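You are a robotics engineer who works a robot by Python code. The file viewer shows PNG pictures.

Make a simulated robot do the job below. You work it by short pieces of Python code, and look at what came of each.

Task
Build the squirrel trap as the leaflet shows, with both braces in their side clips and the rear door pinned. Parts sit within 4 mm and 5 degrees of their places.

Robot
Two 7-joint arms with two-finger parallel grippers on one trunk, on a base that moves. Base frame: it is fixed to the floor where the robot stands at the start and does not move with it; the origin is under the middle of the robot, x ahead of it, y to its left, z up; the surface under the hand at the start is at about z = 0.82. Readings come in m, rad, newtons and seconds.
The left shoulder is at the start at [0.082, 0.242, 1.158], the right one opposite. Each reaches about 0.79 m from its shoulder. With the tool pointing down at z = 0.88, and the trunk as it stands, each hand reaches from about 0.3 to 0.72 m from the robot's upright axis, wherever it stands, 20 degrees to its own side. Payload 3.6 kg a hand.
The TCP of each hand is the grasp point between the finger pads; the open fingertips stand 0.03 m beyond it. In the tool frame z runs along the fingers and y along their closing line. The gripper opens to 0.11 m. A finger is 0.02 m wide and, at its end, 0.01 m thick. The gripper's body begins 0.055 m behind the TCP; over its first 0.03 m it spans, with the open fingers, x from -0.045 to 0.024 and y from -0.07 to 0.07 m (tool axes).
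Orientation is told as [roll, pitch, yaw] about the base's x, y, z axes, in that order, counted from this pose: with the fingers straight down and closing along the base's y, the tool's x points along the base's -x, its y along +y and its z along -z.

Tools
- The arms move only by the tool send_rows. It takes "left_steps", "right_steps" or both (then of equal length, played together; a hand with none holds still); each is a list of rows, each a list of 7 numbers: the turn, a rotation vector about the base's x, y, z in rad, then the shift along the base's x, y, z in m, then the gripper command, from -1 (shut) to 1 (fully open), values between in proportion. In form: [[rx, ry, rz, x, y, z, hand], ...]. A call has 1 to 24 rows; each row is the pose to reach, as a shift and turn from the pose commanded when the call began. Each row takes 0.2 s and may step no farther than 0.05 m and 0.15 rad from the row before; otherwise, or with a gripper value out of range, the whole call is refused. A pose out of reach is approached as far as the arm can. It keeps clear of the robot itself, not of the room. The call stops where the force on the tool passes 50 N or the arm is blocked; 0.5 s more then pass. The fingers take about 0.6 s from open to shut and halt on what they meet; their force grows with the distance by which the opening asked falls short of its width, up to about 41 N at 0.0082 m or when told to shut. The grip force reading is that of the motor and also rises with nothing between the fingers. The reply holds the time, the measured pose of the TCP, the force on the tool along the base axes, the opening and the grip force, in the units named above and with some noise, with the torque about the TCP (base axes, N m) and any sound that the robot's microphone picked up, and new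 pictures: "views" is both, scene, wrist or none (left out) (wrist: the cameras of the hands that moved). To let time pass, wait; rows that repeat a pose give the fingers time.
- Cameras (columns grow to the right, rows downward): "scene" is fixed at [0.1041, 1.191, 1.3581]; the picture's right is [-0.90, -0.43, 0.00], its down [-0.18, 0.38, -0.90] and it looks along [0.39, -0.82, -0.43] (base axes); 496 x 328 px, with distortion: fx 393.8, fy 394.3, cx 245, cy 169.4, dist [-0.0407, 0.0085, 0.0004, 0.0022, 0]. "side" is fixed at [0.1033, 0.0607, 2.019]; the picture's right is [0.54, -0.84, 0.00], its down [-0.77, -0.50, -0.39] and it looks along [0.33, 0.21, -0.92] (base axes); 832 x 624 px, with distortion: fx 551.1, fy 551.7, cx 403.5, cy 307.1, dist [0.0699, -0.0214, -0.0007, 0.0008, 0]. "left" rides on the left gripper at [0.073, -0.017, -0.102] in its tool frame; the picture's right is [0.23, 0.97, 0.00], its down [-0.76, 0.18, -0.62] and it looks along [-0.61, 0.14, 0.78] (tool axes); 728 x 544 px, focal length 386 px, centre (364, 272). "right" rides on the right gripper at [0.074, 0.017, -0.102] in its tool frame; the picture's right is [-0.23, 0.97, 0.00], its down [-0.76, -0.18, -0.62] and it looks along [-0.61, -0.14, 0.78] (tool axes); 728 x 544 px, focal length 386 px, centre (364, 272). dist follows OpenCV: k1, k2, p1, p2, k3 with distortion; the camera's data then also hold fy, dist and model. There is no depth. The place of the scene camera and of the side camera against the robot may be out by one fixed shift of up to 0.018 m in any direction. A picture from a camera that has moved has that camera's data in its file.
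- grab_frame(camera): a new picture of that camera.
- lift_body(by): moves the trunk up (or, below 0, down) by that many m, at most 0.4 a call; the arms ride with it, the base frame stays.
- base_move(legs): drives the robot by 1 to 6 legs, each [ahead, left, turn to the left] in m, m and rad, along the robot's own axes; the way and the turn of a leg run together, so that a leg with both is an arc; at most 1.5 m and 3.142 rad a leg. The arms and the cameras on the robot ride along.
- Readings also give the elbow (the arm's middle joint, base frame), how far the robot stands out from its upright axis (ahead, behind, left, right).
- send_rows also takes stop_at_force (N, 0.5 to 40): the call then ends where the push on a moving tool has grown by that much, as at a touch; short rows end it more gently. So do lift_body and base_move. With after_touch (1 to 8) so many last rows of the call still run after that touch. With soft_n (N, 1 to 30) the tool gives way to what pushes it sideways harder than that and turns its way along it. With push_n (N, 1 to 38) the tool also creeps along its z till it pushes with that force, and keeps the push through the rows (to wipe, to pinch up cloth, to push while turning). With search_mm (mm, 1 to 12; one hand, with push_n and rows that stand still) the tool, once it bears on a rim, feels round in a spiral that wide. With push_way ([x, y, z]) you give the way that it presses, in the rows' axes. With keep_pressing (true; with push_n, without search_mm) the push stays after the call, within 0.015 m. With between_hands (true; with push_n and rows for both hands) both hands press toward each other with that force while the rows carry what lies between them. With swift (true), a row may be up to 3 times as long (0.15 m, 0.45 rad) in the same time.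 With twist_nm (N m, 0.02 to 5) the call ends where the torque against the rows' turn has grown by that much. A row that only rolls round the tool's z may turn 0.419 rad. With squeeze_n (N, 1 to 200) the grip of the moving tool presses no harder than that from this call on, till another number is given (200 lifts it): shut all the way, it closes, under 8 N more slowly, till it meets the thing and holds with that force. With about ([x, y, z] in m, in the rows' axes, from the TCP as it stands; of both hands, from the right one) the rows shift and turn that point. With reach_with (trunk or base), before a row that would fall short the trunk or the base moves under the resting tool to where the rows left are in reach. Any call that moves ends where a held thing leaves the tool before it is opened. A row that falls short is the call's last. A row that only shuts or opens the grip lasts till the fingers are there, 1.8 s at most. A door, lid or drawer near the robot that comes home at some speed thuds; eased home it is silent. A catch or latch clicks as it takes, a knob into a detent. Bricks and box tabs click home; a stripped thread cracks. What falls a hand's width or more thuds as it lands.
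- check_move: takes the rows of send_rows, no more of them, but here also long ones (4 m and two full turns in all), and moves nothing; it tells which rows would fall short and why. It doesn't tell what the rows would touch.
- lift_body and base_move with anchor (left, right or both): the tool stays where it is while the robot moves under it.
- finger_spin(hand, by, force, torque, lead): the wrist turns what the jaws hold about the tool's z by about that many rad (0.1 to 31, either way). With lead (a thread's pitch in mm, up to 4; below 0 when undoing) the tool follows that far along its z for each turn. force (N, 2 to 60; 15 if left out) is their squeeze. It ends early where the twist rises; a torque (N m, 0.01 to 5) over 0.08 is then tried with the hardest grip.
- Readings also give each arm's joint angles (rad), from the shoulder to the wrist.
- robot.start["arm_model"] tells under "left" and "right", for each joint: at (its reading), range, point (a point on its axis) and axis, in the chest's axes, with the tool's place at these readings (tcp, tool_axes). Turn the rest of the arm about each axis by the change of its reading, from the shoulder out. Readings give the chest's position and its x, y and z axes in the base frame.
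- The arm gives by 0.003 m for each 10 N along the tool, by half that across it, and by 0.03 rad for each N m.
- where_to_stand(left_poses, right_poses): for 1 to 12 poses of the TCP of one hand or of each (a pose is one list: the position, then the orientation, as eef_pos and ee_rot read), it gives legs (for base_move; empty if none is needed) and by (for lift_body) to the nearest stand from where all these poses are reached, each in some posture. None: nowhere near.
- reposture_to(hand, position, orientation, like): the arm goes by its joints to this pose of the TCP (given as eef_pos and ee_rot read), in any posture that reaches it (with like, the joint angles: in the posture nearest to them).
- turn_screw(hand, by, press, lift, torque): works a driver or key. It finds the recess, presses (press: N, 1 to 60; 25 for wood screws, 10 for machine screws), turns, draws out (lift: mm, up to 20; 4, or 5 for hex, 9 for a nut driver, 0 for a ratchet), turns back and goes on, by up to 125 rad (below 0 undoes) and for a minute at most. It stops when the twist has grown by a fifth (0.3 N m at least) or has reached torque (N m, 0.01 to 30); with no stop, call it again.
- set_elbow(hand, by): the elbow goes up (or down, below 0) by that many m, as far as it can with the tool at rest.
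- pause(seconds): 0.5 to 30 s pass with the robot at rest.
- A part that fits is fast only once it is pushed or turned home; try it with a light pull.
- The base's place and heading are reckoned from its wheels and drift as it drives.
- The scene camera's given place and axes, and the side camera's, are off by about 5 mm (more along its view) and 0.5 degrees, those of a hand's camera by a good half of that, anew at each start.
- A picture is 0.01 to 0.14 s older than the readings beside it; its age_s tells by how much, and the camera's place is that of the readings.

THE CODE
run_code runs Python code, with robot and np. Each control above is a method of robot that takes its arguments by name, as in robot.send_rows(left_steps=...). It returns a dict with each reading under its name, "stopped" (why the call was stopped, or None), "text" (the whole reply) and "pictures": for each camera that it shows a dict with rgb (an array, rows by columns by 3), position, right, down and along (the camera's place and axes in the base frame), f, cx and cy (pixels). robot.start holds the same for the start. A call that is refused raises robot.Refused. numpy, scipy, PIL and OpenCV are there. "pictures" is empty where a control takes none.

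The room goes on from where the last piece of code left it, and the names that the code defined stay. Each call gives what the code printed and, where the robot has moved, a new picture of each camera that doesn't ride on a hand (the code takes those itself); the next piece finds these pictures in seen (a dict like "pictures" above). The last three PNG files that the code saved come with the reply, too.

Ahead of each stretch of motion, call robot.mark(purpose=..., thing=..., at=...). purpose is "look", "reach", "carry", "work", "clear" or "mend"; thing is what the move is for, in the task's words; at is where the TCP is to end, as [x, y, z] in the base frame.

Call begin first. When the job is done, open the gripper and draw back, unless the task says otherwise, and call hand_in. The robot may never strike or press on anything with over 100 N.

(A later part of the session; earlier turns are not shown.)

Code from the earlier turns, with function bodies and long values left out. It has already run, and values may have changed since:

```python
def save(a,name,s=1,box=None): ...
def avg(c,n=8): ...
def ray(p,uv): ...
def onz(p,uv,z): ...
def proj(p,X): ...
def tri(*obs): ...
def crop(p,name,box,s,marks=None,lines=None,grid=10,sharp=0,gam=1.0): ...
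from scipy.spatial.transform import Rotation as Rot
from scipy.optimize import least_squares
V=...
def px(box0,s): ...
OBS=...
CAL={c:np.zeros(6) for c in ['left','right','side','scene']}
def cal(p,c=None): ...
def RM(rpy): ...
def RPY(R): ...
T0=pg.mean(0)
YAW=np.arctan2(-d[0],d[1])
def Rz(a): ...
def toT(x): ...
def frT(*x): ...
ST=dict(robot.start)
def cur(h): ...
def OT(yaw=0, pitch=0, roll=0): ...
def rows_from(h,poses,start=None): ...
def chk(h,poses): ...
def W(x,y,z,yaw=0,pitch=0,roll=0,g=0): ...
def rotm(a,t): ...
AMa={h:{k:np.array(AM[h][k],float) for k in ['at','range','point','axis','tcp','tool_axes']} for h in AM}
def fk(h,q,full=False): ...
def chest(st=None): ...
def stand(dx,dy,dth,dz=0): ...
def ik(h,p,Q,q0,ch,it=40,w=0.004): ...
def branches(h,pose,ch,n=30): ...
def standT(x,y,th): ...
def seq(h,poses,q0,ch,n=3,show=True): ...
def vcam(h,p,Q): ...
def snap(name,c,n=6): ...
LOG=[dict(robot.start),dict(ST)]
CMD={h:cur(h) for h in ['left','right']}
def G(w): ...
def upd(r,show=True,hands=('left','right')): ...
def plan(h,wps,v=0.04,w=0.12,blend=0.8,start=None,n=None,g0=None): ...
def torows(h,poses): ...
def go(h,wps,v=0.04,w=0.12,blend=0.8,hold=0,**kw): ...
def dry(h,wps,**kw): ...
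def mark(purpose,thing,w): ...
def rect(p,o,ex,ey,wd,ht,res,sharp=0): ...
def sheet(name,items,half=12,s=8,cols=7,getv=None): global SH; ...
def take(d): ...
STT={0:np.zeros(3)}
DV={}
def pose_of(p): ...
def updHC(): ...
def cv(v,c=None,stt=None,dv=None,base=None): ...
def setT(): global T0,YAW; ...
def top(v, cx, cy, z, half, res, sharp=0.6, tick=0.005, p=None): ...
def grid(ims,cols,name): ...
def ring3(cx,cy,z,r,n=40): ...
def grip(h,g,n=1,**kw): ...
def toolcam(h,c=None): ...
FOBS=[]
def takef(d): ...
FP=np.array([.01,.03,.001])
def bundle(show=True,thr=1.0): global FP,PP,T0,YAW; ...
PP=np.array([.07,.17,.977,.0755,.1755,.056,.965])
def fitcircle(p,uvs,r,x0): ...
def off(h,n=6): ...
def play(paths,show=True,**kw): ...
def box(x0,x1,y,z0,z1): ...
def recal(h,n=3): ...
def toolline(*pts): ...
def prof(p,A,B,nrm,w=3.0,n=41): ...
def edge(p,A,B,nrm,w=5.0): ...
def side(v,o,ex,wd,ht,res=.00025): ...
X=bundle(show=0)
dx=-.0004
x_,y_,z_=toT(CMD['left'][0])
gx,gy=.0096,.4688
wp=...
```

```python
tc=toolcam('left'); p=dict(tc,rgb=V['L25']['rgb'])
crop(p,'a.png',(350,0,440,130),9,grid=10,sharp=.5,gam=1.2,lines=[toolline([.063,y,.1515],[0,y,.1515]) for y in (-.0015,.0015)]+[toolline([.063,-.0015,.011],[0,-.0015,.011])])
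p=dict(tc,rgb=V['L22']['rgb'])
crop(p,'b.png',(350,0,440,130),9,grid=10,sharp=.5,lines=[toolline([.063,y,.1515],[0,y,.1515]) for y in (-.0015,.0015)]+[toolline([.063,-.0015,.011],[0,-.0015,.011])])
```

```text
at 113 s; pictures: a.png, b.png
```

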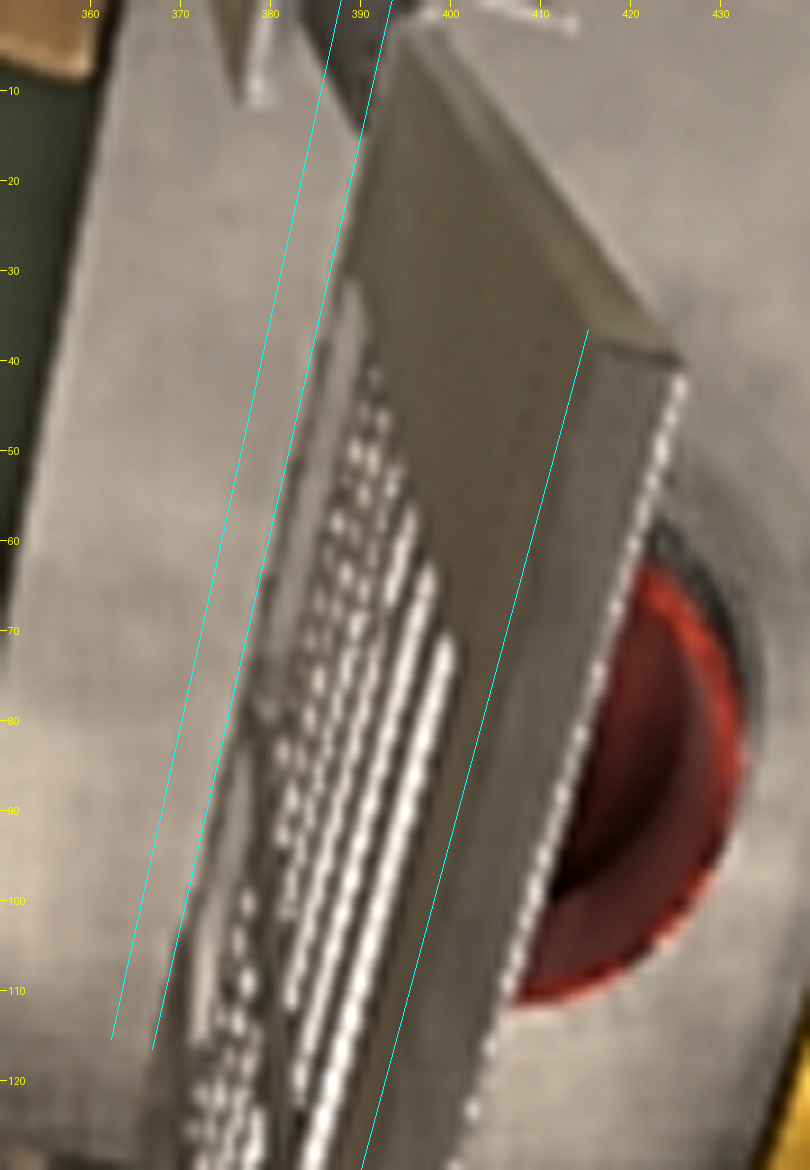

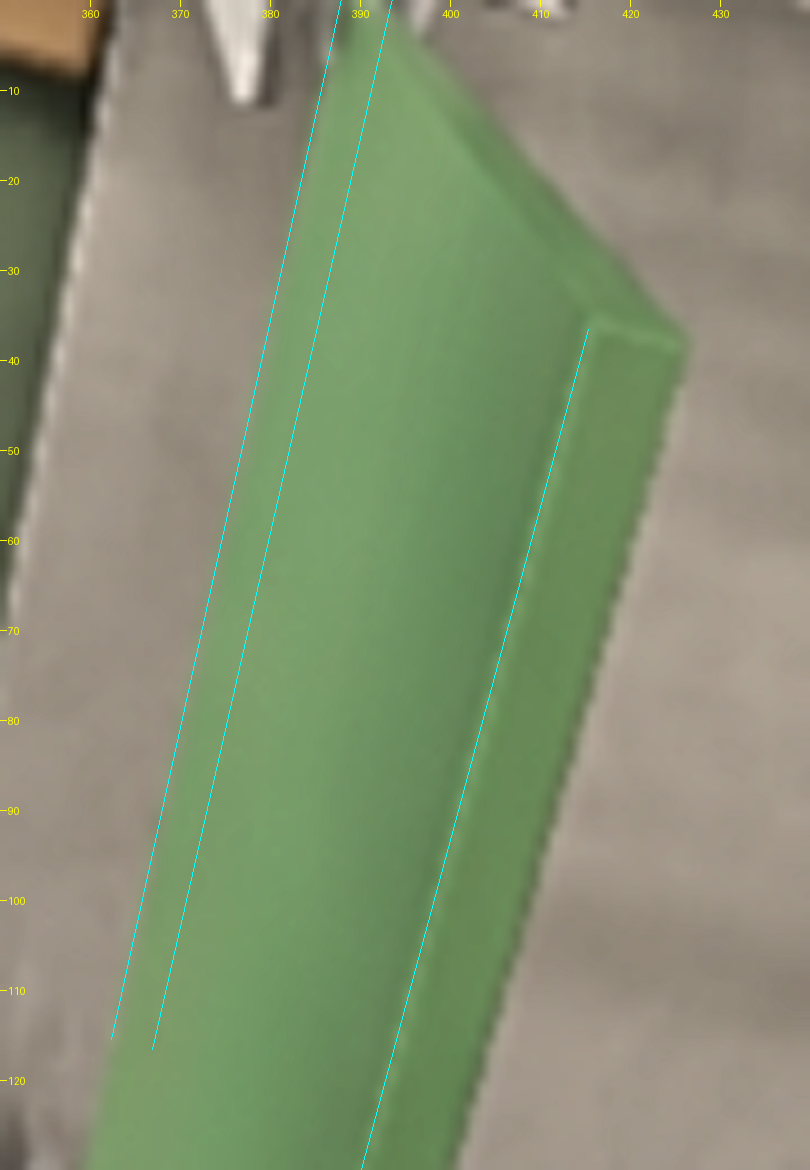

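```python
Qd=OT(-180.15,0,-1.2); print(toT(frT(0,0,0)+Qd@[0,.0031,.1515]))
r=go('left',[(frT(-.0002,.1700,1.124),Qd,-1)],v=.003,w=.012)
snap('L26','left')
crop(cv('L26'),'b.png',(340,0,440,130),9,grid=10,lines=[box(-.0632,.0632,.1715,.9725,1.1125),frT([[.056,.1755,.823],[.056,.1755,.966],[.0756,.1755,.966]])])
r=go('left',[(frT(-.0002,.1700,.968),Qd,-1)],v=.01,stop_at_force=6);print('elbow',toT(ST['left_elbow']))
snap('L27','left');snap('C27','scene')
crop(cv('L27'),'a.png',(200,0,560,300),4,grid=20)
```

```text
[ 0.      0.0001 -0.1515]
t 113.7 stopped: None
  left T [-0.      0.1706  1.1237] rpy [ -1.15   0.17 179.74] F [0.5, -0.3, -2.5] M [-0.02, 0.0, 0.01] open 0.003 grip 40.9 q [2.142, 0.895, -1.518, 2.051, 2.766, -2.244, -1.021]
  > left joints allow a turn about the tool's z of: [2.094, -4.712]
  meas-cmd mm [ 0.2  0.6 -0.3] deg [-0.05 -0.17 -0.11]
L26 cam in tool [ 0.0751 -0.0174 -0.102 ]
t 120.7 stopped: stopped in row 18 (left hand): the force on the tool changed by as much as was asked; the commanded pose now lies on the row's line, as far along as the tool got
  left T [0.0001 0.1702 0.9754] rpy [ -1.15   0.17 179.74] F [-1.2, 0.4, -1.7] M [0.03, -0.01, -0.01] open 0.003 grip 41.2 q [1.707, 0.949, -1.517, 2.192, 2.22, -1.986, -1.133]
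  > left joints allow a turn about the tool's z of: [2.443, -4.538]
  > stopped in row 18 (left hand): the force on the tool changed by as much as was asked; the commanded pose now lies on the row's line, as far along as the tool got
  meas-cmd mm [0.3 0.2 0. ] deg [-0.05 -0.17 -0.11]
elbow [-0.0895  0.441   1.1575]
L27 cam in tool [ 0.0748 -0.0169 -0.1001]
at 121 s; pictures: scene, side, b.png, a.png
```

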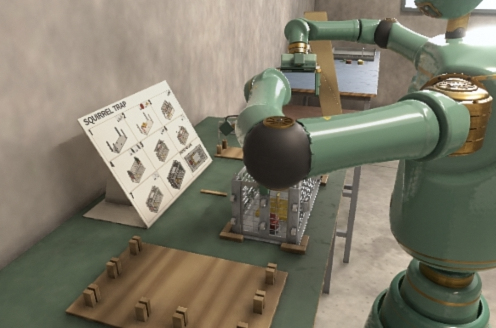

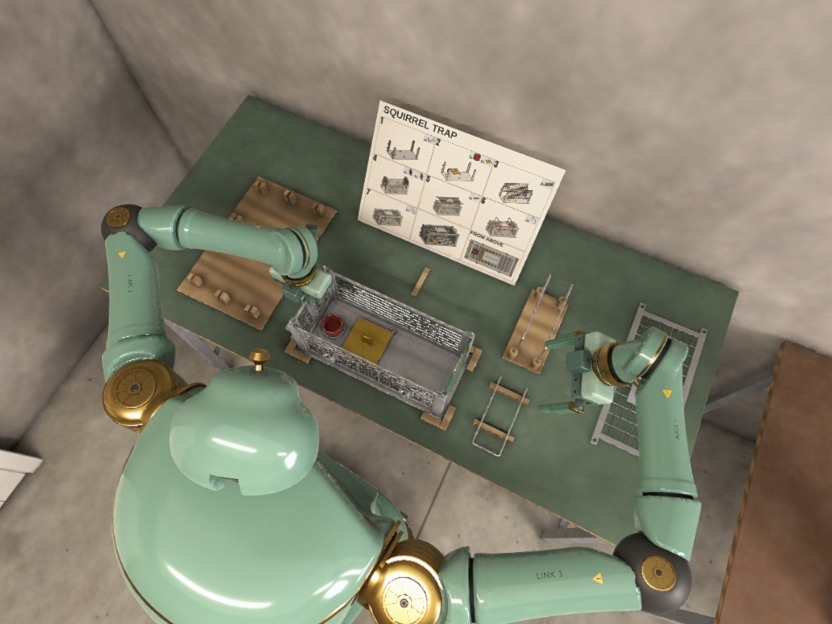

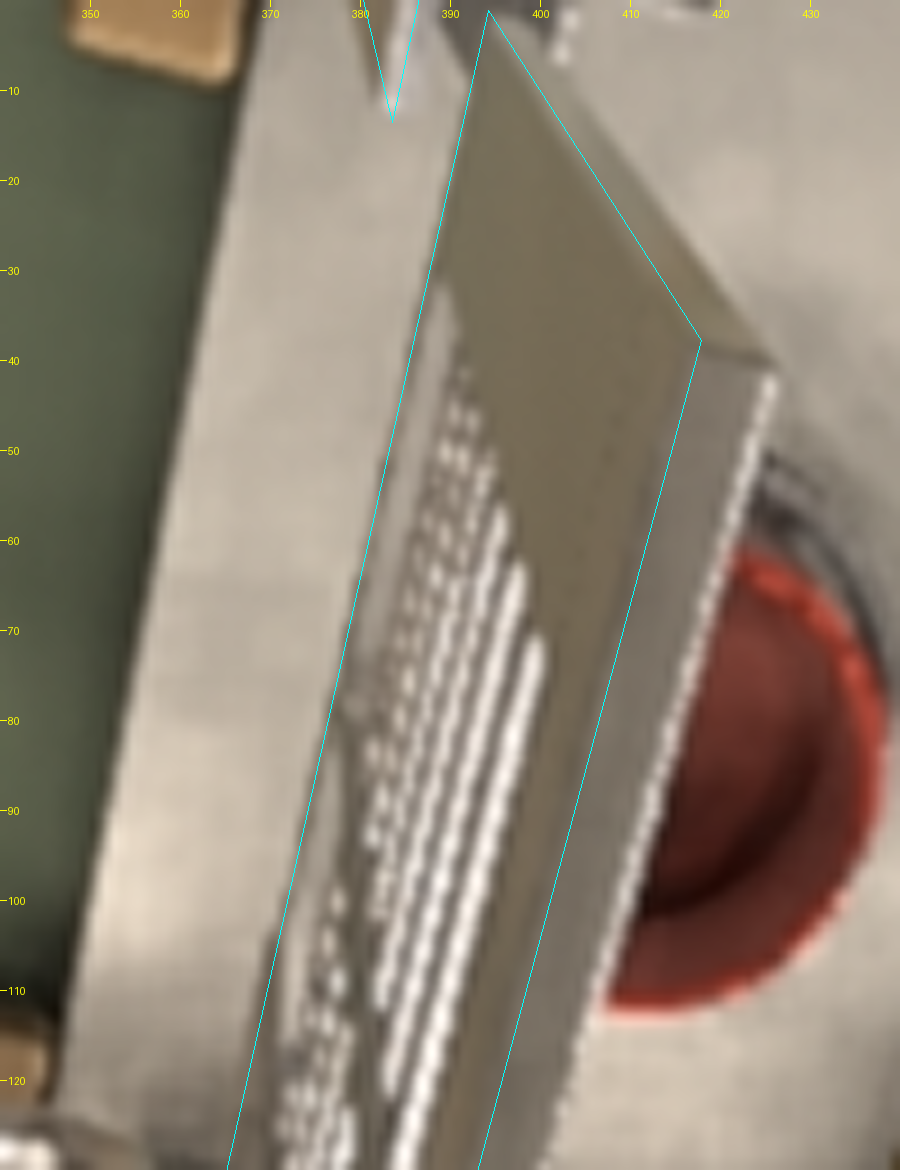

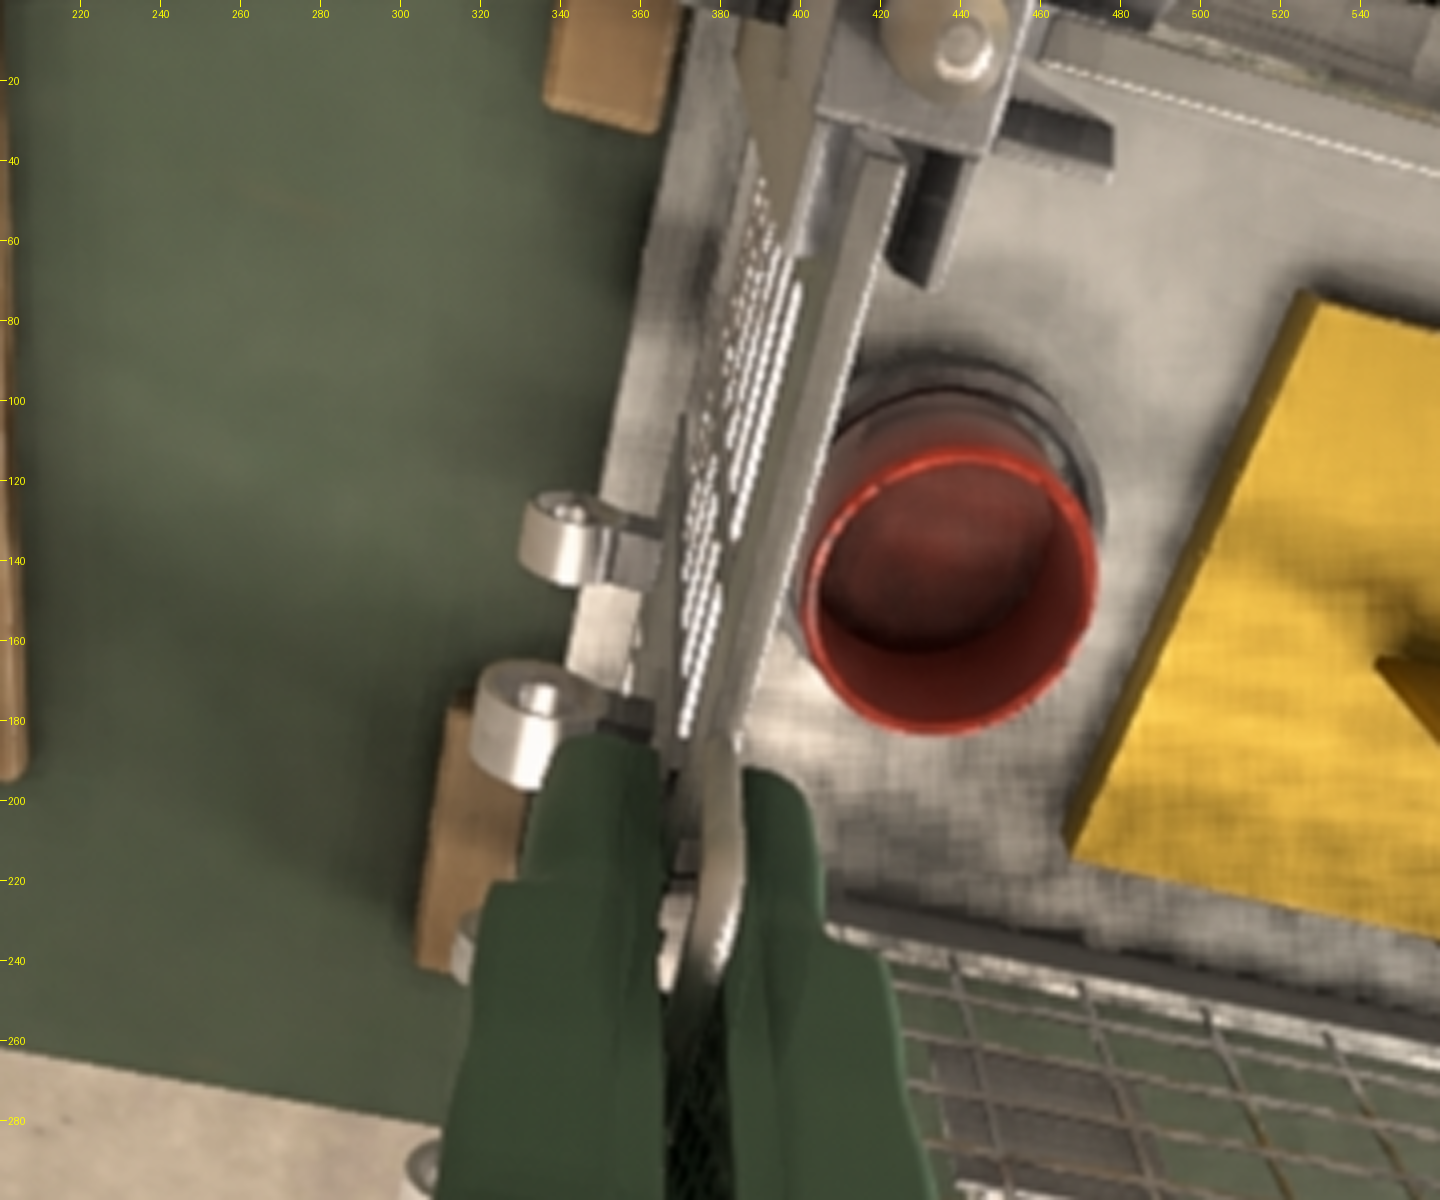

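```python
qR=ST['right_joint angles']
def Wq(x,y,z,Q,g=0): return (frT(x,y,z),Rz(YAW)@Q,g)
RS=[W(.19,-.56,1.0,-180),W(.19,-.56,.87,-180),W(.19,-.56,1.0,-180),W(.05,-.2,1.08,-120),W(0,0,1.06,-90),W(0,0,1.01,-90),W(0,0,1.08,-90),W(.2,-.265,1.02,-180),W(.2,-.265,.955,-180),W(.2,-.265,1.1,-180),W(0,.09,1.13,-180),W(0,.09,.99,-180),W(.2,-.315,.955,-180),W(0,-.09,1.13,-180),W(0,-.09,.99,-180)]
for st in [(-.43,-.11,30),(-.43,-.14,22)]:
    print(st); ch=standT(*st); print('shoulder',toT(ch[0]+ch[1]@AMa['right']['point'][1]))
    q,w_=seq('right',RS,qR,ch)
crop(cv('S1'),'a.png',(580,290,720,490),6,grid=10,sharp=.6)
```

```text
(-0.43, -0.11, 30)
shoulder [-0.261  -0.2998  1.1573]
[ 0.19 -0.56  1.  ] [   0.    0. -180.] q [ 2.02  1.52 -1.76  1.24 -2.27  2.04 -0.56] err 0.000 m 0.59 el [-0.1  -0.57  1.16]
[ 0.19 -0.56  0.87] [   0.    0. -180.] q [ 1.5   1.47 -1.63  1.19 -1.92  1.52 -0.34] err 0.000 m 0.93 el [-0.09 -0.56  1.14]
[ 0.19 -0.56  1.  ] [   0.    0. -180.] q [ 1.76  1.52 -1.48  1.24 -2.3   2.06 -0.57] err 0.000 m 0.56 el [-0.1  -0.57  1.16]
[ 0.05 -0.2   1.08] [   0.    0. -120.] q [ 2.06  1.09 -1.55  2.12 -2.04  2.17 -0.35] err 0.000 m 0.40 el [-0.01 -0.48  1.21]
[0.   0.   1.06] [  0.   0. -90.] q [ 2.02  0.44 -1.6   1.85 -1.93  1.94 -0.39] err 0.000 m 0.66 el [ 0.04 -0.29  1.24]
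[0.   0.   1.01] [  0.   0. -90.] q [ 1.95  0.44 -1.67  1.89 -1.97  1.82 -0.31] err 0.000 m 0.63 el [ 0.05 -0.29  1.21]
[0.   0.   1.08] [  0.   0. -90.] q [ 2.08  0.43 -1.61  1.83 -1.88  1.95 -0.41] err 0.000 m 0.69 el [ 0.04 -0.29  1.25]
[ 0.2  -0.26  1.02] [   0.    0. -180.] q [ 1.98  1.07 -1.74  1.57 -2.1   1.97  0.25] err 0.000 m 0.76 el [-0.   -0.47  1.19]
[ 0.2  -0.26  0.96] [   0.    0. -180.] q [ 1.82  1.08 -1.72  1.59 -2.1   1.8   0.34] err 0.000 m 0.76 el [-0.   -0.47  1.17]
[ 0.2  -0.26  1.1 ] [   0.    0. -180.] q [ 2.19  1.02 -1.8   1.49 -2.11  2.18  0.11] err 0.000 m 0.69 el [-0.   -0.46  1.23]
[0.   0.09 1.13] [   0.    0. -180.] q [ 2.15  0.13 -1.59  1.4  -1.87  2.06  1.  ] err 0.000 m 0.53 el [ 0.01 -0.2   1.28]
[0.   0.09 0.99] [   0.    0. -180.] q [ 1.89  0.16 -1.68  1.55 -1.99  1.8   1.22] err 0.000 m 0.56 el [ 0.03 -0.2   1.2 ]
[ 0.2  -0.32  0.96] [   0.    0. -180.] q [ 1.86  1.19 -1.76  1.59 -2.09  1.79  0.24] err 0.000 m 0.77 el [-0.02 -0.5   1.17]
[-0.   -0.09  1.13] [   0.    0. -180.] q [ 2.17  0.7  -1.53  2.01 -1.87  2.13  1.01] err 0.000 m 0.51 el [ 0.02 -0.37  1.27]
[-0.   -0.09  0.99] [   0.    0. -180.] q [ 1.91  0.74 -1.68  2.16 -2.04  1.82  1.24] err 0.000 m 0.36 el [ 0.04 -0.38  1.2 ]
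(-0.43, -0.14, 22)
shoulder [-0.2891 -0.3514  1.1573]
[ 0.19 -0.56  1.  ] [   0.    0. -180.] q [ 2.05  1.25 -1.89  1.23 -2.09  1.92 -0.39] err 0.000 m 0.67 el [-0.1  -0.6   1.19]
[ 0.19 -0.56  0.87] [   0.    0. -180.] q [ 1.58  1.22 -1.68  1.18 -1.98  1.56 -0.25] err 0.000 m 0.88 el [-0.09 -0.59  1.13]
[ 0.19 -0.56  1.  ] [   0.    0. -180.] q [ 1.93  1.26 -1.72  1.23 -2.17  1.97 -0.42] err 0.000 m 0.69 el [-0.1  -0.6   1.18]
[ 0.05 -0.2   1.08] [   0.    0. -120.] q [ 2.08  0.77 -1.62  1.94 -1.96  2.03 -0.29] err 0.000 m 0.57 el [-0.01 -0.48  1.24]
[0.   0.   1.06] [  0.   0. -90.] q [ 2.03  0.15 -1.62  1.58 -1.9   1.9  -0.49] err 0.000 m 0.55 el [ 0.01 -0.29  1.24]
[0.   0.   1.01] [  0.   0. -90.] q [ 1.93  0.15 -1.66  1.62 -1.96  1.82 -0.43] err 0.000 m 0.55 el [ 0.01 -0.29  1.21]
[0.   0.   1.08] [  0.   0. -90.] q [ 2.06  0.14 -1.6   1.55 -1.88  1.94 -0.53] err 0.000 m 0.54 el [ 0.   -0.29  1.26]
[ 0.2  -0.26  1.02] [   0.    0. -180.] q [ 1.95  0.74 -1.73  1.38 -2.04  1.92  0.27] err 0.000 m 0.82 el [-0.   -0.47  1.2 ]
[ 0.2  -0.26  0.96] [   0.    0. -180.] q [ 1.82  0.75 -1.73  1.4  -2.05  1.78  0.35] err 0.000 m 0.81 el [-0.   -0.47  1.17]
[ 0.2  -0.26  1.1 ] [   0.    0. -180.] q [ 2.11  0.7  -1.75  1.29 -2.04  2.11  0.13] err 0.000 m 0.76 el [-0.01 -0.46  1.24]
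[0.   0.09 1.13] [   0.    0. -180.] q [ 2.15 -0.2  -1.59  1.02 -1.88  2.08  0.8 ] err 0.000 m 0.20 el [-0.05 -0.19  1.28]
[0.   0.09 0.99] [   0.    0. -180.] q [ 1.85 -0.15 -1.64  1.2  -2.03  1.85  1.02] err 0.000 m 0.25 el [-0.02 -0.2   1.19]
[ 0.2  -0.32  0.96] [   0.    0. -180.] q [ 1.84  0.87 -1.76  1.44 -2.04  1.76  0.28] err 0.000 m 0.80 el [-0.02 -0.51  1.17]
[-0.   -0.09  1.13] [   0.    0. -180.] q [ 2.16  0.41 -1.54  1.78 -1.86  2.07  0.96] err 0.000 m 0.73 el [-0.   -0.38  1.28]
[-0.   -0.09  0.99] [   0.    0. -180.] q [ 1.91  0.44 -1.68  1.93 -2.    1.79  1.18] err 0.000 m 0.59 el [ 0.02 -0.38  1.2 ]
at 121 s; pictures: a.png
```

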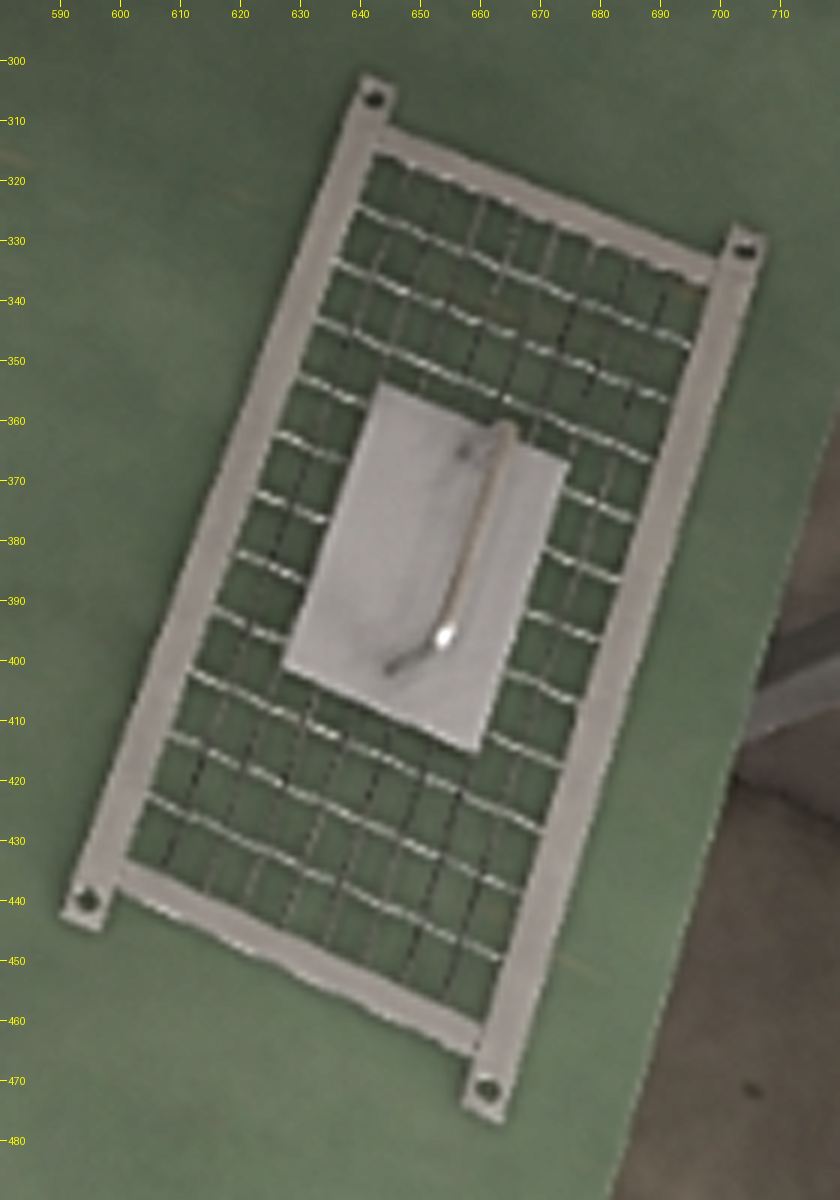

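```python
bx,by,bh=ST['robot x, y, heading']; B0=np.array([bx,by,0]); B1=frT(-.43,-.12,0); dth=np.radians(28)
def back(w): return (B0+Rz(-dth)@(w[0]-B1),Rz(-dth)@w[1],w[2])
OBSV=W(-.01,.33,1.075,-90,-22,g=1); pk=back(OBSV); print(toT(pk[0]),np.degrees(RPY(Rz(-YAW)@pk[1])))
c=vcam('left',*OBSV[:2]); print(proj(c,frT([[-.07,.17,.97],[.07,.17,.97],[-.08,.09,.9],[.08,.09,.9],[-.08,-.09,.9],[.08,-.09,.9]])).round(0).tolist())
p0,Q0=CMD['left']
mark('clear','rear door',pk)
r=grip('left',G(.03))
wp=[(p0+[0,0,.085],Q0,G(.03)),pk]
dry('left',wp)
r=go('left',wp,blend=.7);print('elbow',toT(ST['left_elbow']))
d=Rz(-bh)@(B1-B0); M=np.array([[np.sin(dth),-(1-np.cos(dth))],[1-np.cos(dth),np.sin(dth)]])/dth
leg=[float(x) for x in np.linalg.solve(M,d[:2])]+[float(dth)]; print(leg)
snap('C28','scene')
crop(cv('C28'),'a.png',(205,115,345,265),7,grid=10,sharp=.5)
```

```text
[0.1526 0.1982 1.075 ] [   0.  -22. -118.]
[[259.0, 235.0], [426.0, 266.0], [266.0, 221.0], [410.0, 249.0], [267.0, 293.0], [373.0, 311.0]]
t 121.3 stopped: None
  left T [-0.      0.1706  0.9754] rpy [ -1.15   0.17 179.74] F [-0.5, -0.8, -0.2] M [-0.02, 0.02, 0.02] open 0.0303 grip 0.1 q [1.707, 0.951, -1.517, 2.192, 2.22, -1.986, -1.133]
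  > left joints allow a turn about the tool's z of: [2.443, -4.538]
  meas-cmd mm [0.2 0.6 0. ] deg [-0.05 -0.17 -0.11]
14 rows; every row is in reach
t 124.8 stopped: None
  left T [0.1533 0.1996 1.0733] rpy [   0.11  -22.12 -118.04] F [0.0, -0.3, 0.2] M [-0.02, 0.0, 0.04] open 0.1078 grip 0.1 q [1.941, 0.789, -1.609, 1.281, 2.737, -2.026, -0.726]
  > left joints allow a turn about the tool's z of: [2.967, -3.84]
  meas-cmd mm [ 0.7  1.4 -1.7] deg [-0.15 -0.04  0.01]
elbow [-0.0642  0.4052  1.2064]
[-0.015473811708996539, -0.11820535272789416, 0.4886921905584123]
at 125 s; pictures: scene, side, a.png
```

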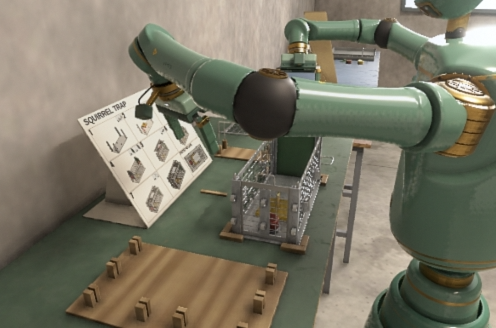

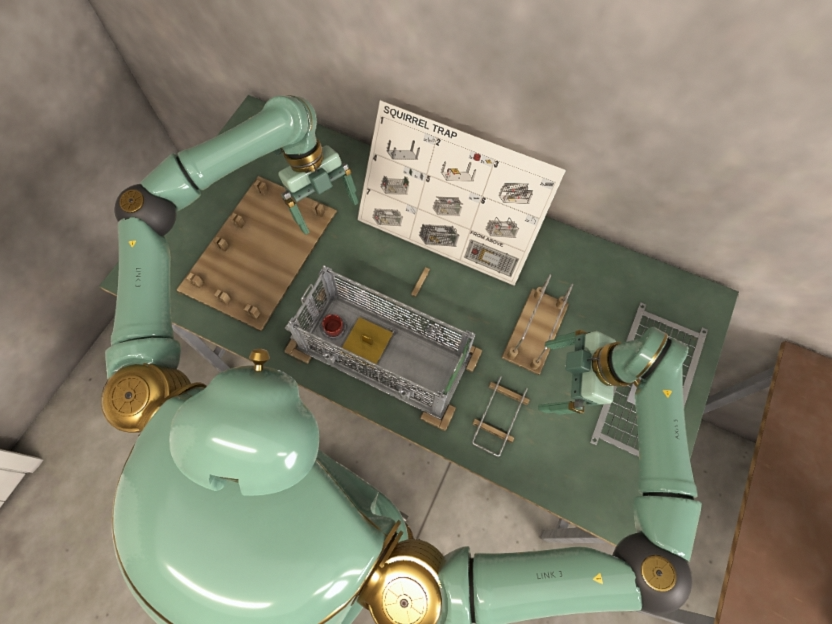

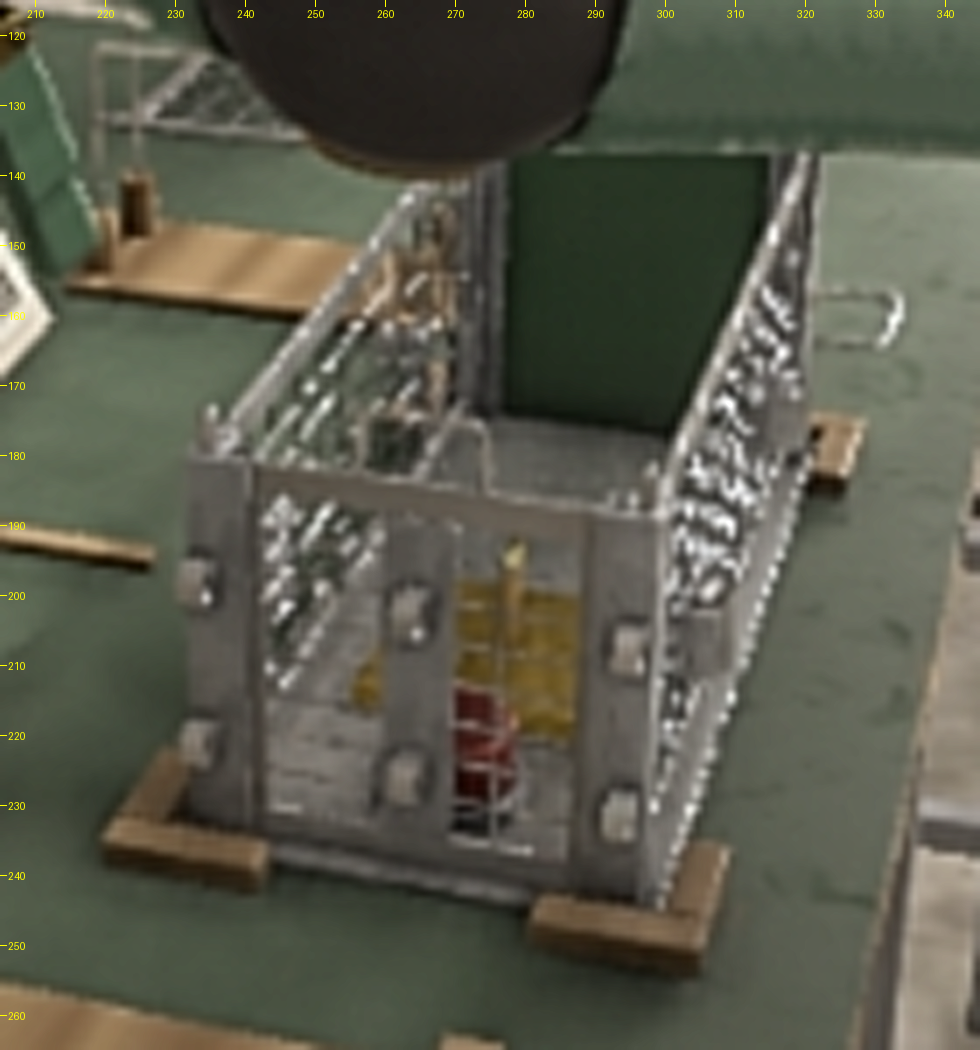

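```python
mark('reach','roof',W(.192,-.559,.865))
r=upd(robot.base_move(legs=[leg])); print(r['robot x, y, heading'],toT([*r['robot x, y, heading'][:2],0]),r['stands out'])
STAND=2; STT[1]=np.zeros(3)
for h in CMD: CMD[h]=cur(h)
for l in LOG:
    l.pop('left_cmd',None); l.pop('right_cmd',None)
snap('L30','left');snap('R30','right')
it=[('L30',n) for n in ['pegRN','pegRF','RNo','RFo','RNd','RFd','eRFlo','eRNlo','blkRN','rackN','lfBR']]+[('R30',n) for n in ['pegFF','pegRF','pegRN','RFo','FFo','forkF','lfBL','rackN','rackF']]
sheet('c.png',[(v,n,X[n]) for v,n in it],half=24,s=4,getv=cv)
crop(cv('L30'),'a.png',(0,0,728,400),2,grid=20);crop(cv('R30'),'b.png',(0,0,728,400),2,grid=20)
```

```text
t 126.5 stopped: None
  left T [-0.0113  0.3323  1.0747] rpy [  0.06 -22.06 -89.73] F [0.0, -0.2, -0.4] M [-0.03, 0.03, 0.0] open 0.1078 grip 0.1 q [1.941, 0.789, -1.609, 1.283, 2.737, -2.026, -0.726]
  right T [ 0.1404 -0.199   1.0601] rpy [  0.06 -32.14 133.26] F [-0.4, -0.5, 0.1] M [-0.01, -0.01, 0.01] open 0.1098 grip 0.1 q [2.058, 0.984, -1.845, 1.491, -1.422, 1.841, 1.079]
[-0.0132, 0.1388, 0.496] [-0.4289 -0.1177  0.    ] [0.639, 0.305, 0.507, 0.555]
L30 cam in tool [ 0.075  -0.016  -0.1018]
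R30 cam in tool [ 0.0729  0.0168 -0.1019]
at 127 s; pictures: scene, side, c.png, a.png, b.png
```

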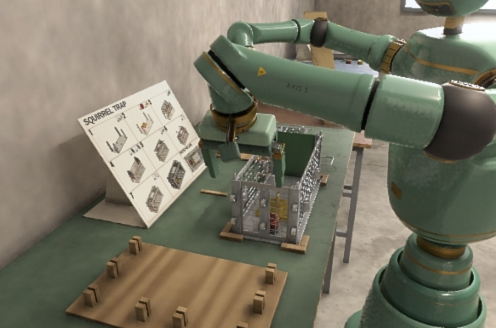

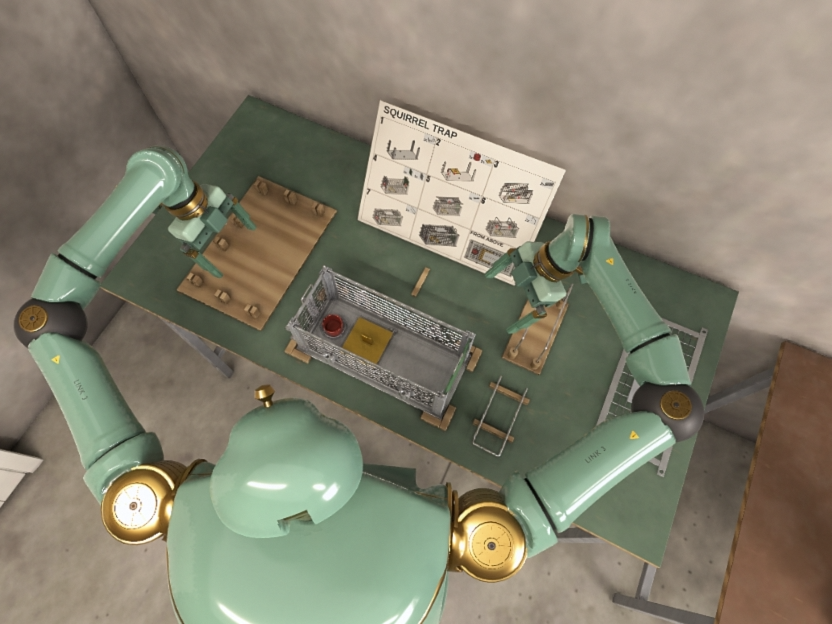

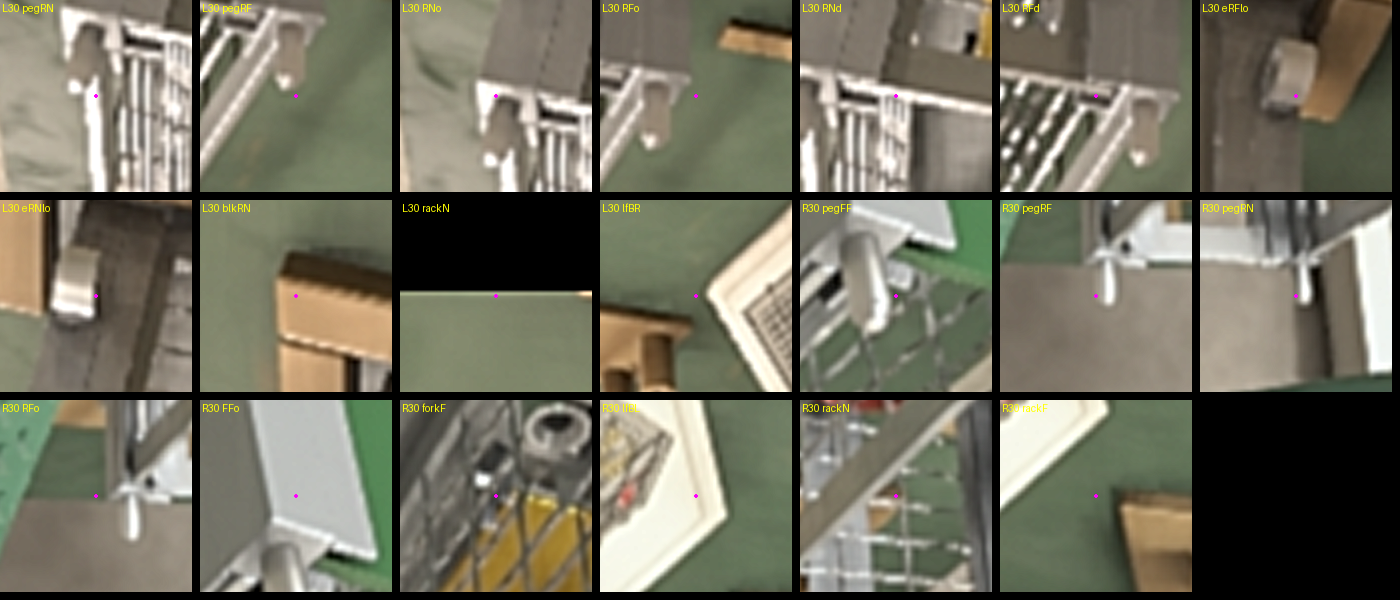

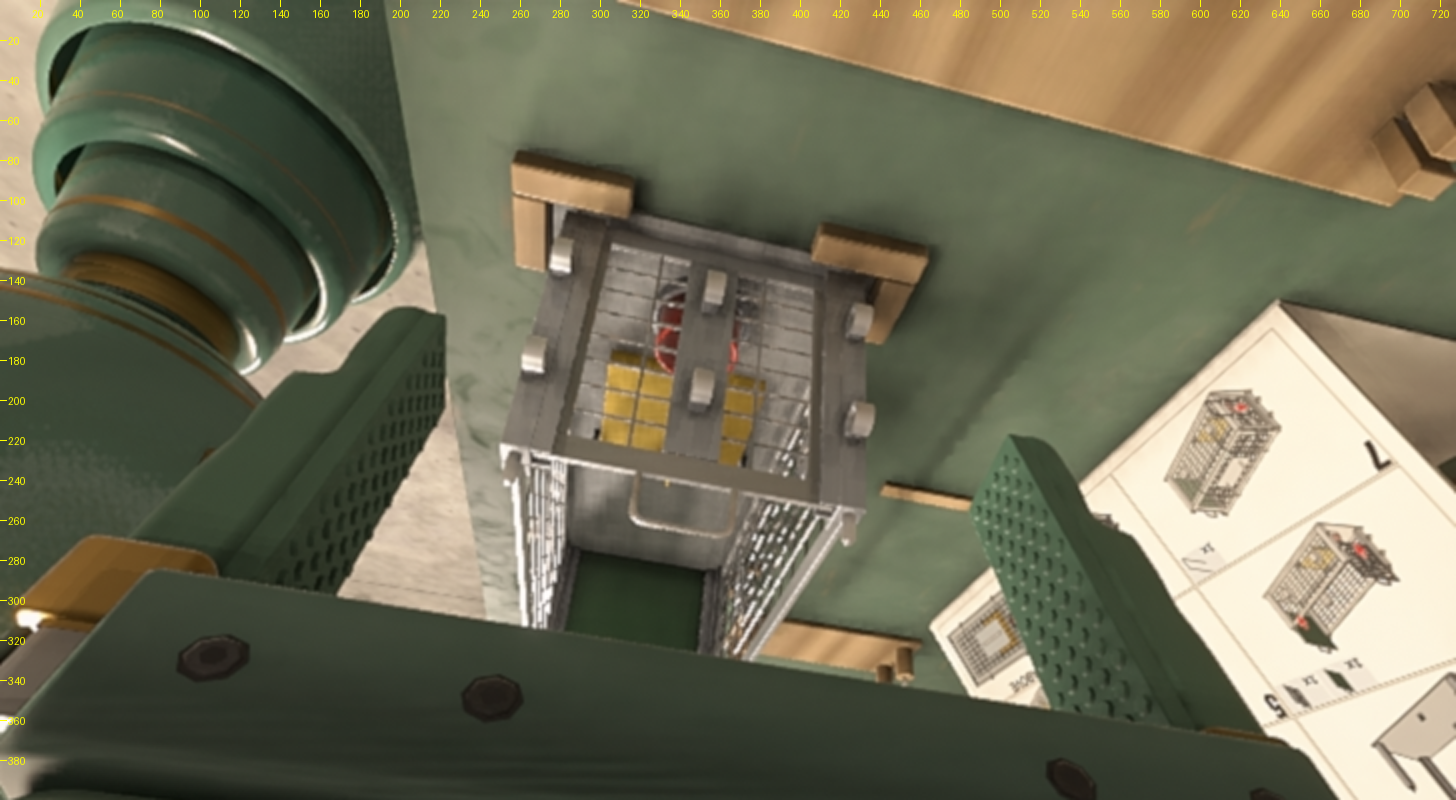

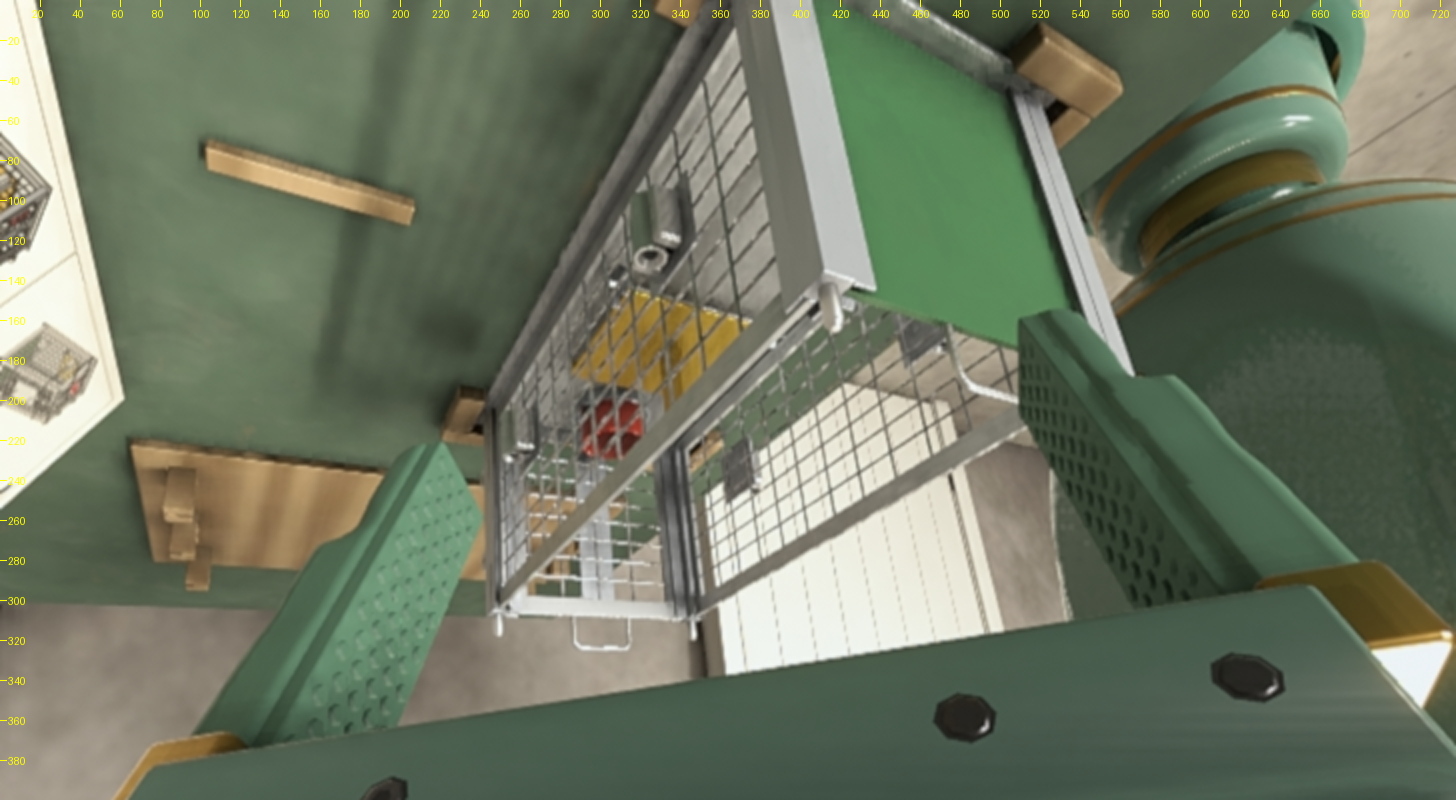

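```python
take({('L30','pegRN'):(78,87),('L30','pegRF'):(287,79),('L30','RNo'):(477,79),('L30','RFo'):(690,76),('L30','eRFlo'):(1290,77),('L30','eRNlo'):(76,285),('L30','blkRN'):(278,279),('L30','lfBR'):(705,291),
('R30','pegFF'):(873,323),('R30','pegRF'):(1108,299),('R30','pegRN'):(1304,298),('R30','FFo'):(271,518),('R30','lfBL'):(728,515),('R30','rackF'):(1121,503)})
def cv(v,c=None,stt=None,dv=None,base=None):
    p=V[v]; t,R=base if base is not None else pose_of(p)
    c=CAL[p['cam']] if c is None else c; dv=DV.get(v,np.zeros(6)) if dv is None else dv
    t=t+R@c[:3]+dv[:3]; R=Rot.from_rotvec(dv[3:]).as_matrix()@R@Rot.from_rotvec(c[3:6]).as_matrix()
    st=p['stand'] if p['cam'] in('left','right') else 0
    if st!=STAND:
        s=STT[st] if stt is None else stt; Z=Rz(s[2]); piv=np.array([.4,.3,0]); t=Z@(t-piv)+piv+[s[0],s[1],0]; R=Z@R
    q={k:p[k] for k in p if k in('rgb','f','fy','cx','cy','dist','cam')}; q['position']=t; q['right'],q['down'],q['along']=R.T
    return q
import inspect
def bundle(show=True,thr=1.0,nfev=10):
    global T0,YAW,FP,PP
    updHC()
    sym={}
    for nm,sx,sy in [('FN',-1,-1),('FF',1,-1),('RN',-1,1),('RF',1,1)]:
        sym['peg'+nm]=(sx,sy,0,1,2);sym[nm+'o']=(sx,sy,3,4,6);sym[nm+'d']=(sx,sy,5,4,6)
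    names=[n for n in OBS if len(OBS[n])>1 and n not in sym]; sn=[n for n in OBS if n in sym]; cams=list(CAL); sts=list(STT); alln=names+sn
    vs=[v for v in V if any(v in OBS[n] for n in alln)]; hv=[v for v in vs if V[v]['cam'] in('left','right')]
    B={v:pose_of(V[v]) for v in vs}; CV={v:cv(v) for v in vs}
    X0=[tri(*[(CV[v],uv) for v,uv in OBS[n].items()])[0] for n in names]
    x0=np.r_[np.concatenate([CAL[c] for c in cams]),np.concatenate([STT[s] for s in sts]),np.concatenate([DV.get(v,np.zeros(6)) for v in hv]),FP,T0[:2],YAW,PP,np.ravel(X0)]
    o1=24;o2=o1+3*len(sts);o3=o2+6*len(hv);o4=o3+13
    byv={v:([i for i,n in enumerate(alln) if v in OBS[n]],np.array([OBS[n][v] for n in alln if v in OBS[n]])) for v in vs}
    def un(x):
        t=x[o3+3:o3+6];pp=x[o3+6:o4]
        Xs=np.array([[sym[n][0]*pp[sym[n][2]],sym[n][1]*pp[sym[n][3]],pp[sym[n][4]]] for n in sn])@Rz(t[2]).T+[t[0],t[1],0]
        return {c:x[6*i:6*i+6] for i,c in enumerate(cams)},{s:x[o1+3*i:o1+3*i+3] for i,s in enumerate(sts)},{v:x[o2+6*i:o2+6*i+6] for i,v in enumerate(hv)},np.vstack([x[o4:].reshape(-1,3),Xs])
    cache={}
    def f(x):
        C,S_,D,Xp=un(x); r=[]; fp=x[o3:o3+3]
        for v,(idx,uv) in byv.items():
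            a=(C[V[v]['cam']],S_.get(V[v]['stand'] if v in hv else 0,np.zeros(3)),D.get(v,np.zeros(6))); key=(v,np.concatenate(a).tobytes())
            if key not in cache: cache[key]=cv(v,*a,B[v])
            r.append(((proj(cache[key],Xp[idx])-uv)/0.5).ravel())
        tc={h:toolcam(h,C[h]) for h in('left','right')}
        for h,o,s,xs,uv in FOBS: r.append((proj(tc[h],[xs*fp[0],s*(o+fp[2])/2,fp[1]])[0]-uv)/0.6)
        r=[np.concatenate(r)]; r[0]=np.sign(r[0])*np.sqrt(8*(np.sqrt(1+r[0]**2/4)-1))
        r.append((fp-[.01,.03,.0005])/[.001,.0007,.001])
        for c in cams:
            h=c in('left','right')
            r.append(C[c][:3]/(0.002 if h else 0.012)); r.append(C[c][3:]/(0.004 if h else 0.008))
        for s in sts: r.append(S_[s]/[.03,.03,.05])
        for v in hv: r.append(D[v]/[.0005,.0005,.0005,.0012,.0012,.0012])
        return np.concatenate(r)
    s=least_squares(f,x0,x_scale=0.001,max_nfev=nfev)
    C,S_,D,Xp=un(s.x); CAL.update(C);STT.update(S_);DV.update(D); Xn=dict(zip(alln,Xp))
    FP=s.x[o3:o3+3];T0=np.r_[s.x[o3+3:o3+5],0];YAW=s.x[o3+5];PP=s.x[o3+6:o4]
    cov=np.sqrt(np.diag(np.linalg.inv(s.jac.T@s.jac)))
    if show:
        for i,c in enumerate(cams): print(c,(CAL[c]*1000).round(1),'+-',(cov[6*i:6*i+6]*1000).round(1))
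        print('T0',T0,'yaw',np.degrees(YAW).round(3),'+-',(cov[o3+3:o3+6]*1000).round(2),'PP',PP,'FP',FP,'nfev',s.nfev)
        print({k:(v*1000).round(1) for k,v in STT.items()},{k:(v*1000).round(1).tolist() for k,v in DV.items() if V[k]['stand']==STAND})
        for j,n in enumerate(alln):
            res={v:np.round(proj(cv(v),Xn[n])[0]-uv,1).tolist() for v,uv in OBS[n].items()}
            bad={v:e for v,e in res.items() if max(map(abs,e))>thr}
            if show>1 or bad: print(n,toT(Xn[n]),'+-',(cov[o4+3*j:o4+3*j+3]*1000).round(1),bad)
    return Xn
X=bundle(nfev=30,thr=1.2)
sb2=px((580,290),6)
for n,uv in {'hA':(88,902),'hB':(489,1090),'hC':(375,99),'hD':(745,251)}.items(): print(n,toT(onz(cv('S1'),sb2(*uv),.8225)))
print([toT(onz(cv('S1'),sb2(*uv),z)) for uv,z in [((390,668),.824),((463,452),.824),((443,637),.86),((507,428),.86)]])
```

```text
left [-0.9  1.5 -2.6 -0.6 -0.7  2.4] +- [0.2 0.4 0.5 1.1 1.  0.8]
right [ 1.8 -1.1 -1.9 -2.3 -2.1  0.2] +- [0.2 0.4 0.5 1.  1.1 0.9]
side [ 7.3 14.9  1.1  3.4 -6.6 -2.6] +- [4.1 4.  1.7 3.1 3.2 1.4]
scene [12.2  1.2  7.3  2.8  4.7  7.8] +- [1.7 1.6 1.7 1.6 1.7 2.2]
T0 [0.396  0.3118 0.    ] yaw 7.71 +- [0.53 0.55 1.51] PP [0.07   0.1698 0.979  0.0758 0.1756 0.0558 0.9659] FP [0.0096 0.0303 0.0019] nfev 10
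{0: array([-2. ,  5.2, 13.8]), 1: array([-2.2,  4.4, 13.3])} {'L30': [-0.3, -0.0, 0.2, 0.1, -0.1, -0.6], 'R30': [0.3, 0.0, -0.0, 0.9, -0.5, -0.6]}
tabR [0.1949 0.0288 0.8706] +- [0.7 0.6 0.8] {'S': [1.3, 0.6]}
p1N [-0.0622  0.3073  0.9667] +- [0.7 0.8 0.8] {'L0': [0.1, 1.4]}
c1F [0.1903 0.2984 0.8996] +- [0.9 0.9 1.3] {'L1': [-0.3, -1.4]}
pegFN [-0.07   -0.1698  0.979 ] +- [] {'R0': [2.2, 1.0]}
pegFF [ 0.07   -0.1698  0.979 ] +- [] {'L0': [-0.5, 1.8]}
hA [ 0.0233 -0.487   0.8225]
hB [ 0.0238 -0.6263  0.8225]
hC [ 0.3634 -0.4869  0.8225]
hD [ 0.3628 -0.6264  0.8225]
[array([ 0.1498, -0.5556,  0.824 ]), array([ 0.2397, -0.556 ,  0.824 ]), array([ 0.1539, -0.5584,  0.86  ]), array([ 0.2379, -0.557 ,  0.86  ])]
at 127 s; pictures: none, as the robot has not moved
```

```python
wp=[W(.185,-.5567,1.01,-180,0,g=1)]
dry('right',wp)
mark('reach','roof',W(.1933,-.5567,.865))
r=go('right',wp);print('elbow',toT(ST['right_elbow']))
snap('R31','right')
RP={'roofA':frT(.0233,-.487,.8225),'roofB':frT(.0238,-.6263,.8225),'hN':frT(.15,-.5567,.824),'plA':frT(.1333,-.5217,.824),'plB':frT(.1333,-.5917,.824)}
crop(cv('R31'),'a.png',(0,0,728,400),2,grid=20,marks=list(RP.values()))
sheet('b.png',[('R31',n,RP[n]) for n in RP]+[('R31',n,X[n]) for n in ['pinB','pinC2','pinA','sock2N','bb1']],half=16,s=6,getv=cv)
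```

```text
11 rows; every row is in reach
t 129.9 stopped: None
  right T [ 0.1859 -0.5562  1.0101] rpy [  -0.11   -0.17 -179.88] F [0.2, -0.4, -0.3] M [-0.03, -0.03, 0.0] open 0.1098 grip 0.1 q [2.309, 1.442, -2.103, 1.274, -2.169, 1.99, -0.48]
  > right joints allow a turn about the tool's z of: [3.491, -2.443]
  meas-cmd mm [0.9 0.5 0.1] deg [0.11 0.17 0.12]
elbow [-0.1004 -0.5804  1.185 ]
R31 cam in tool [ 0.0721  0.018  -0.1021]
at 130 s; pictures: scene, side, a.png, b.png
```

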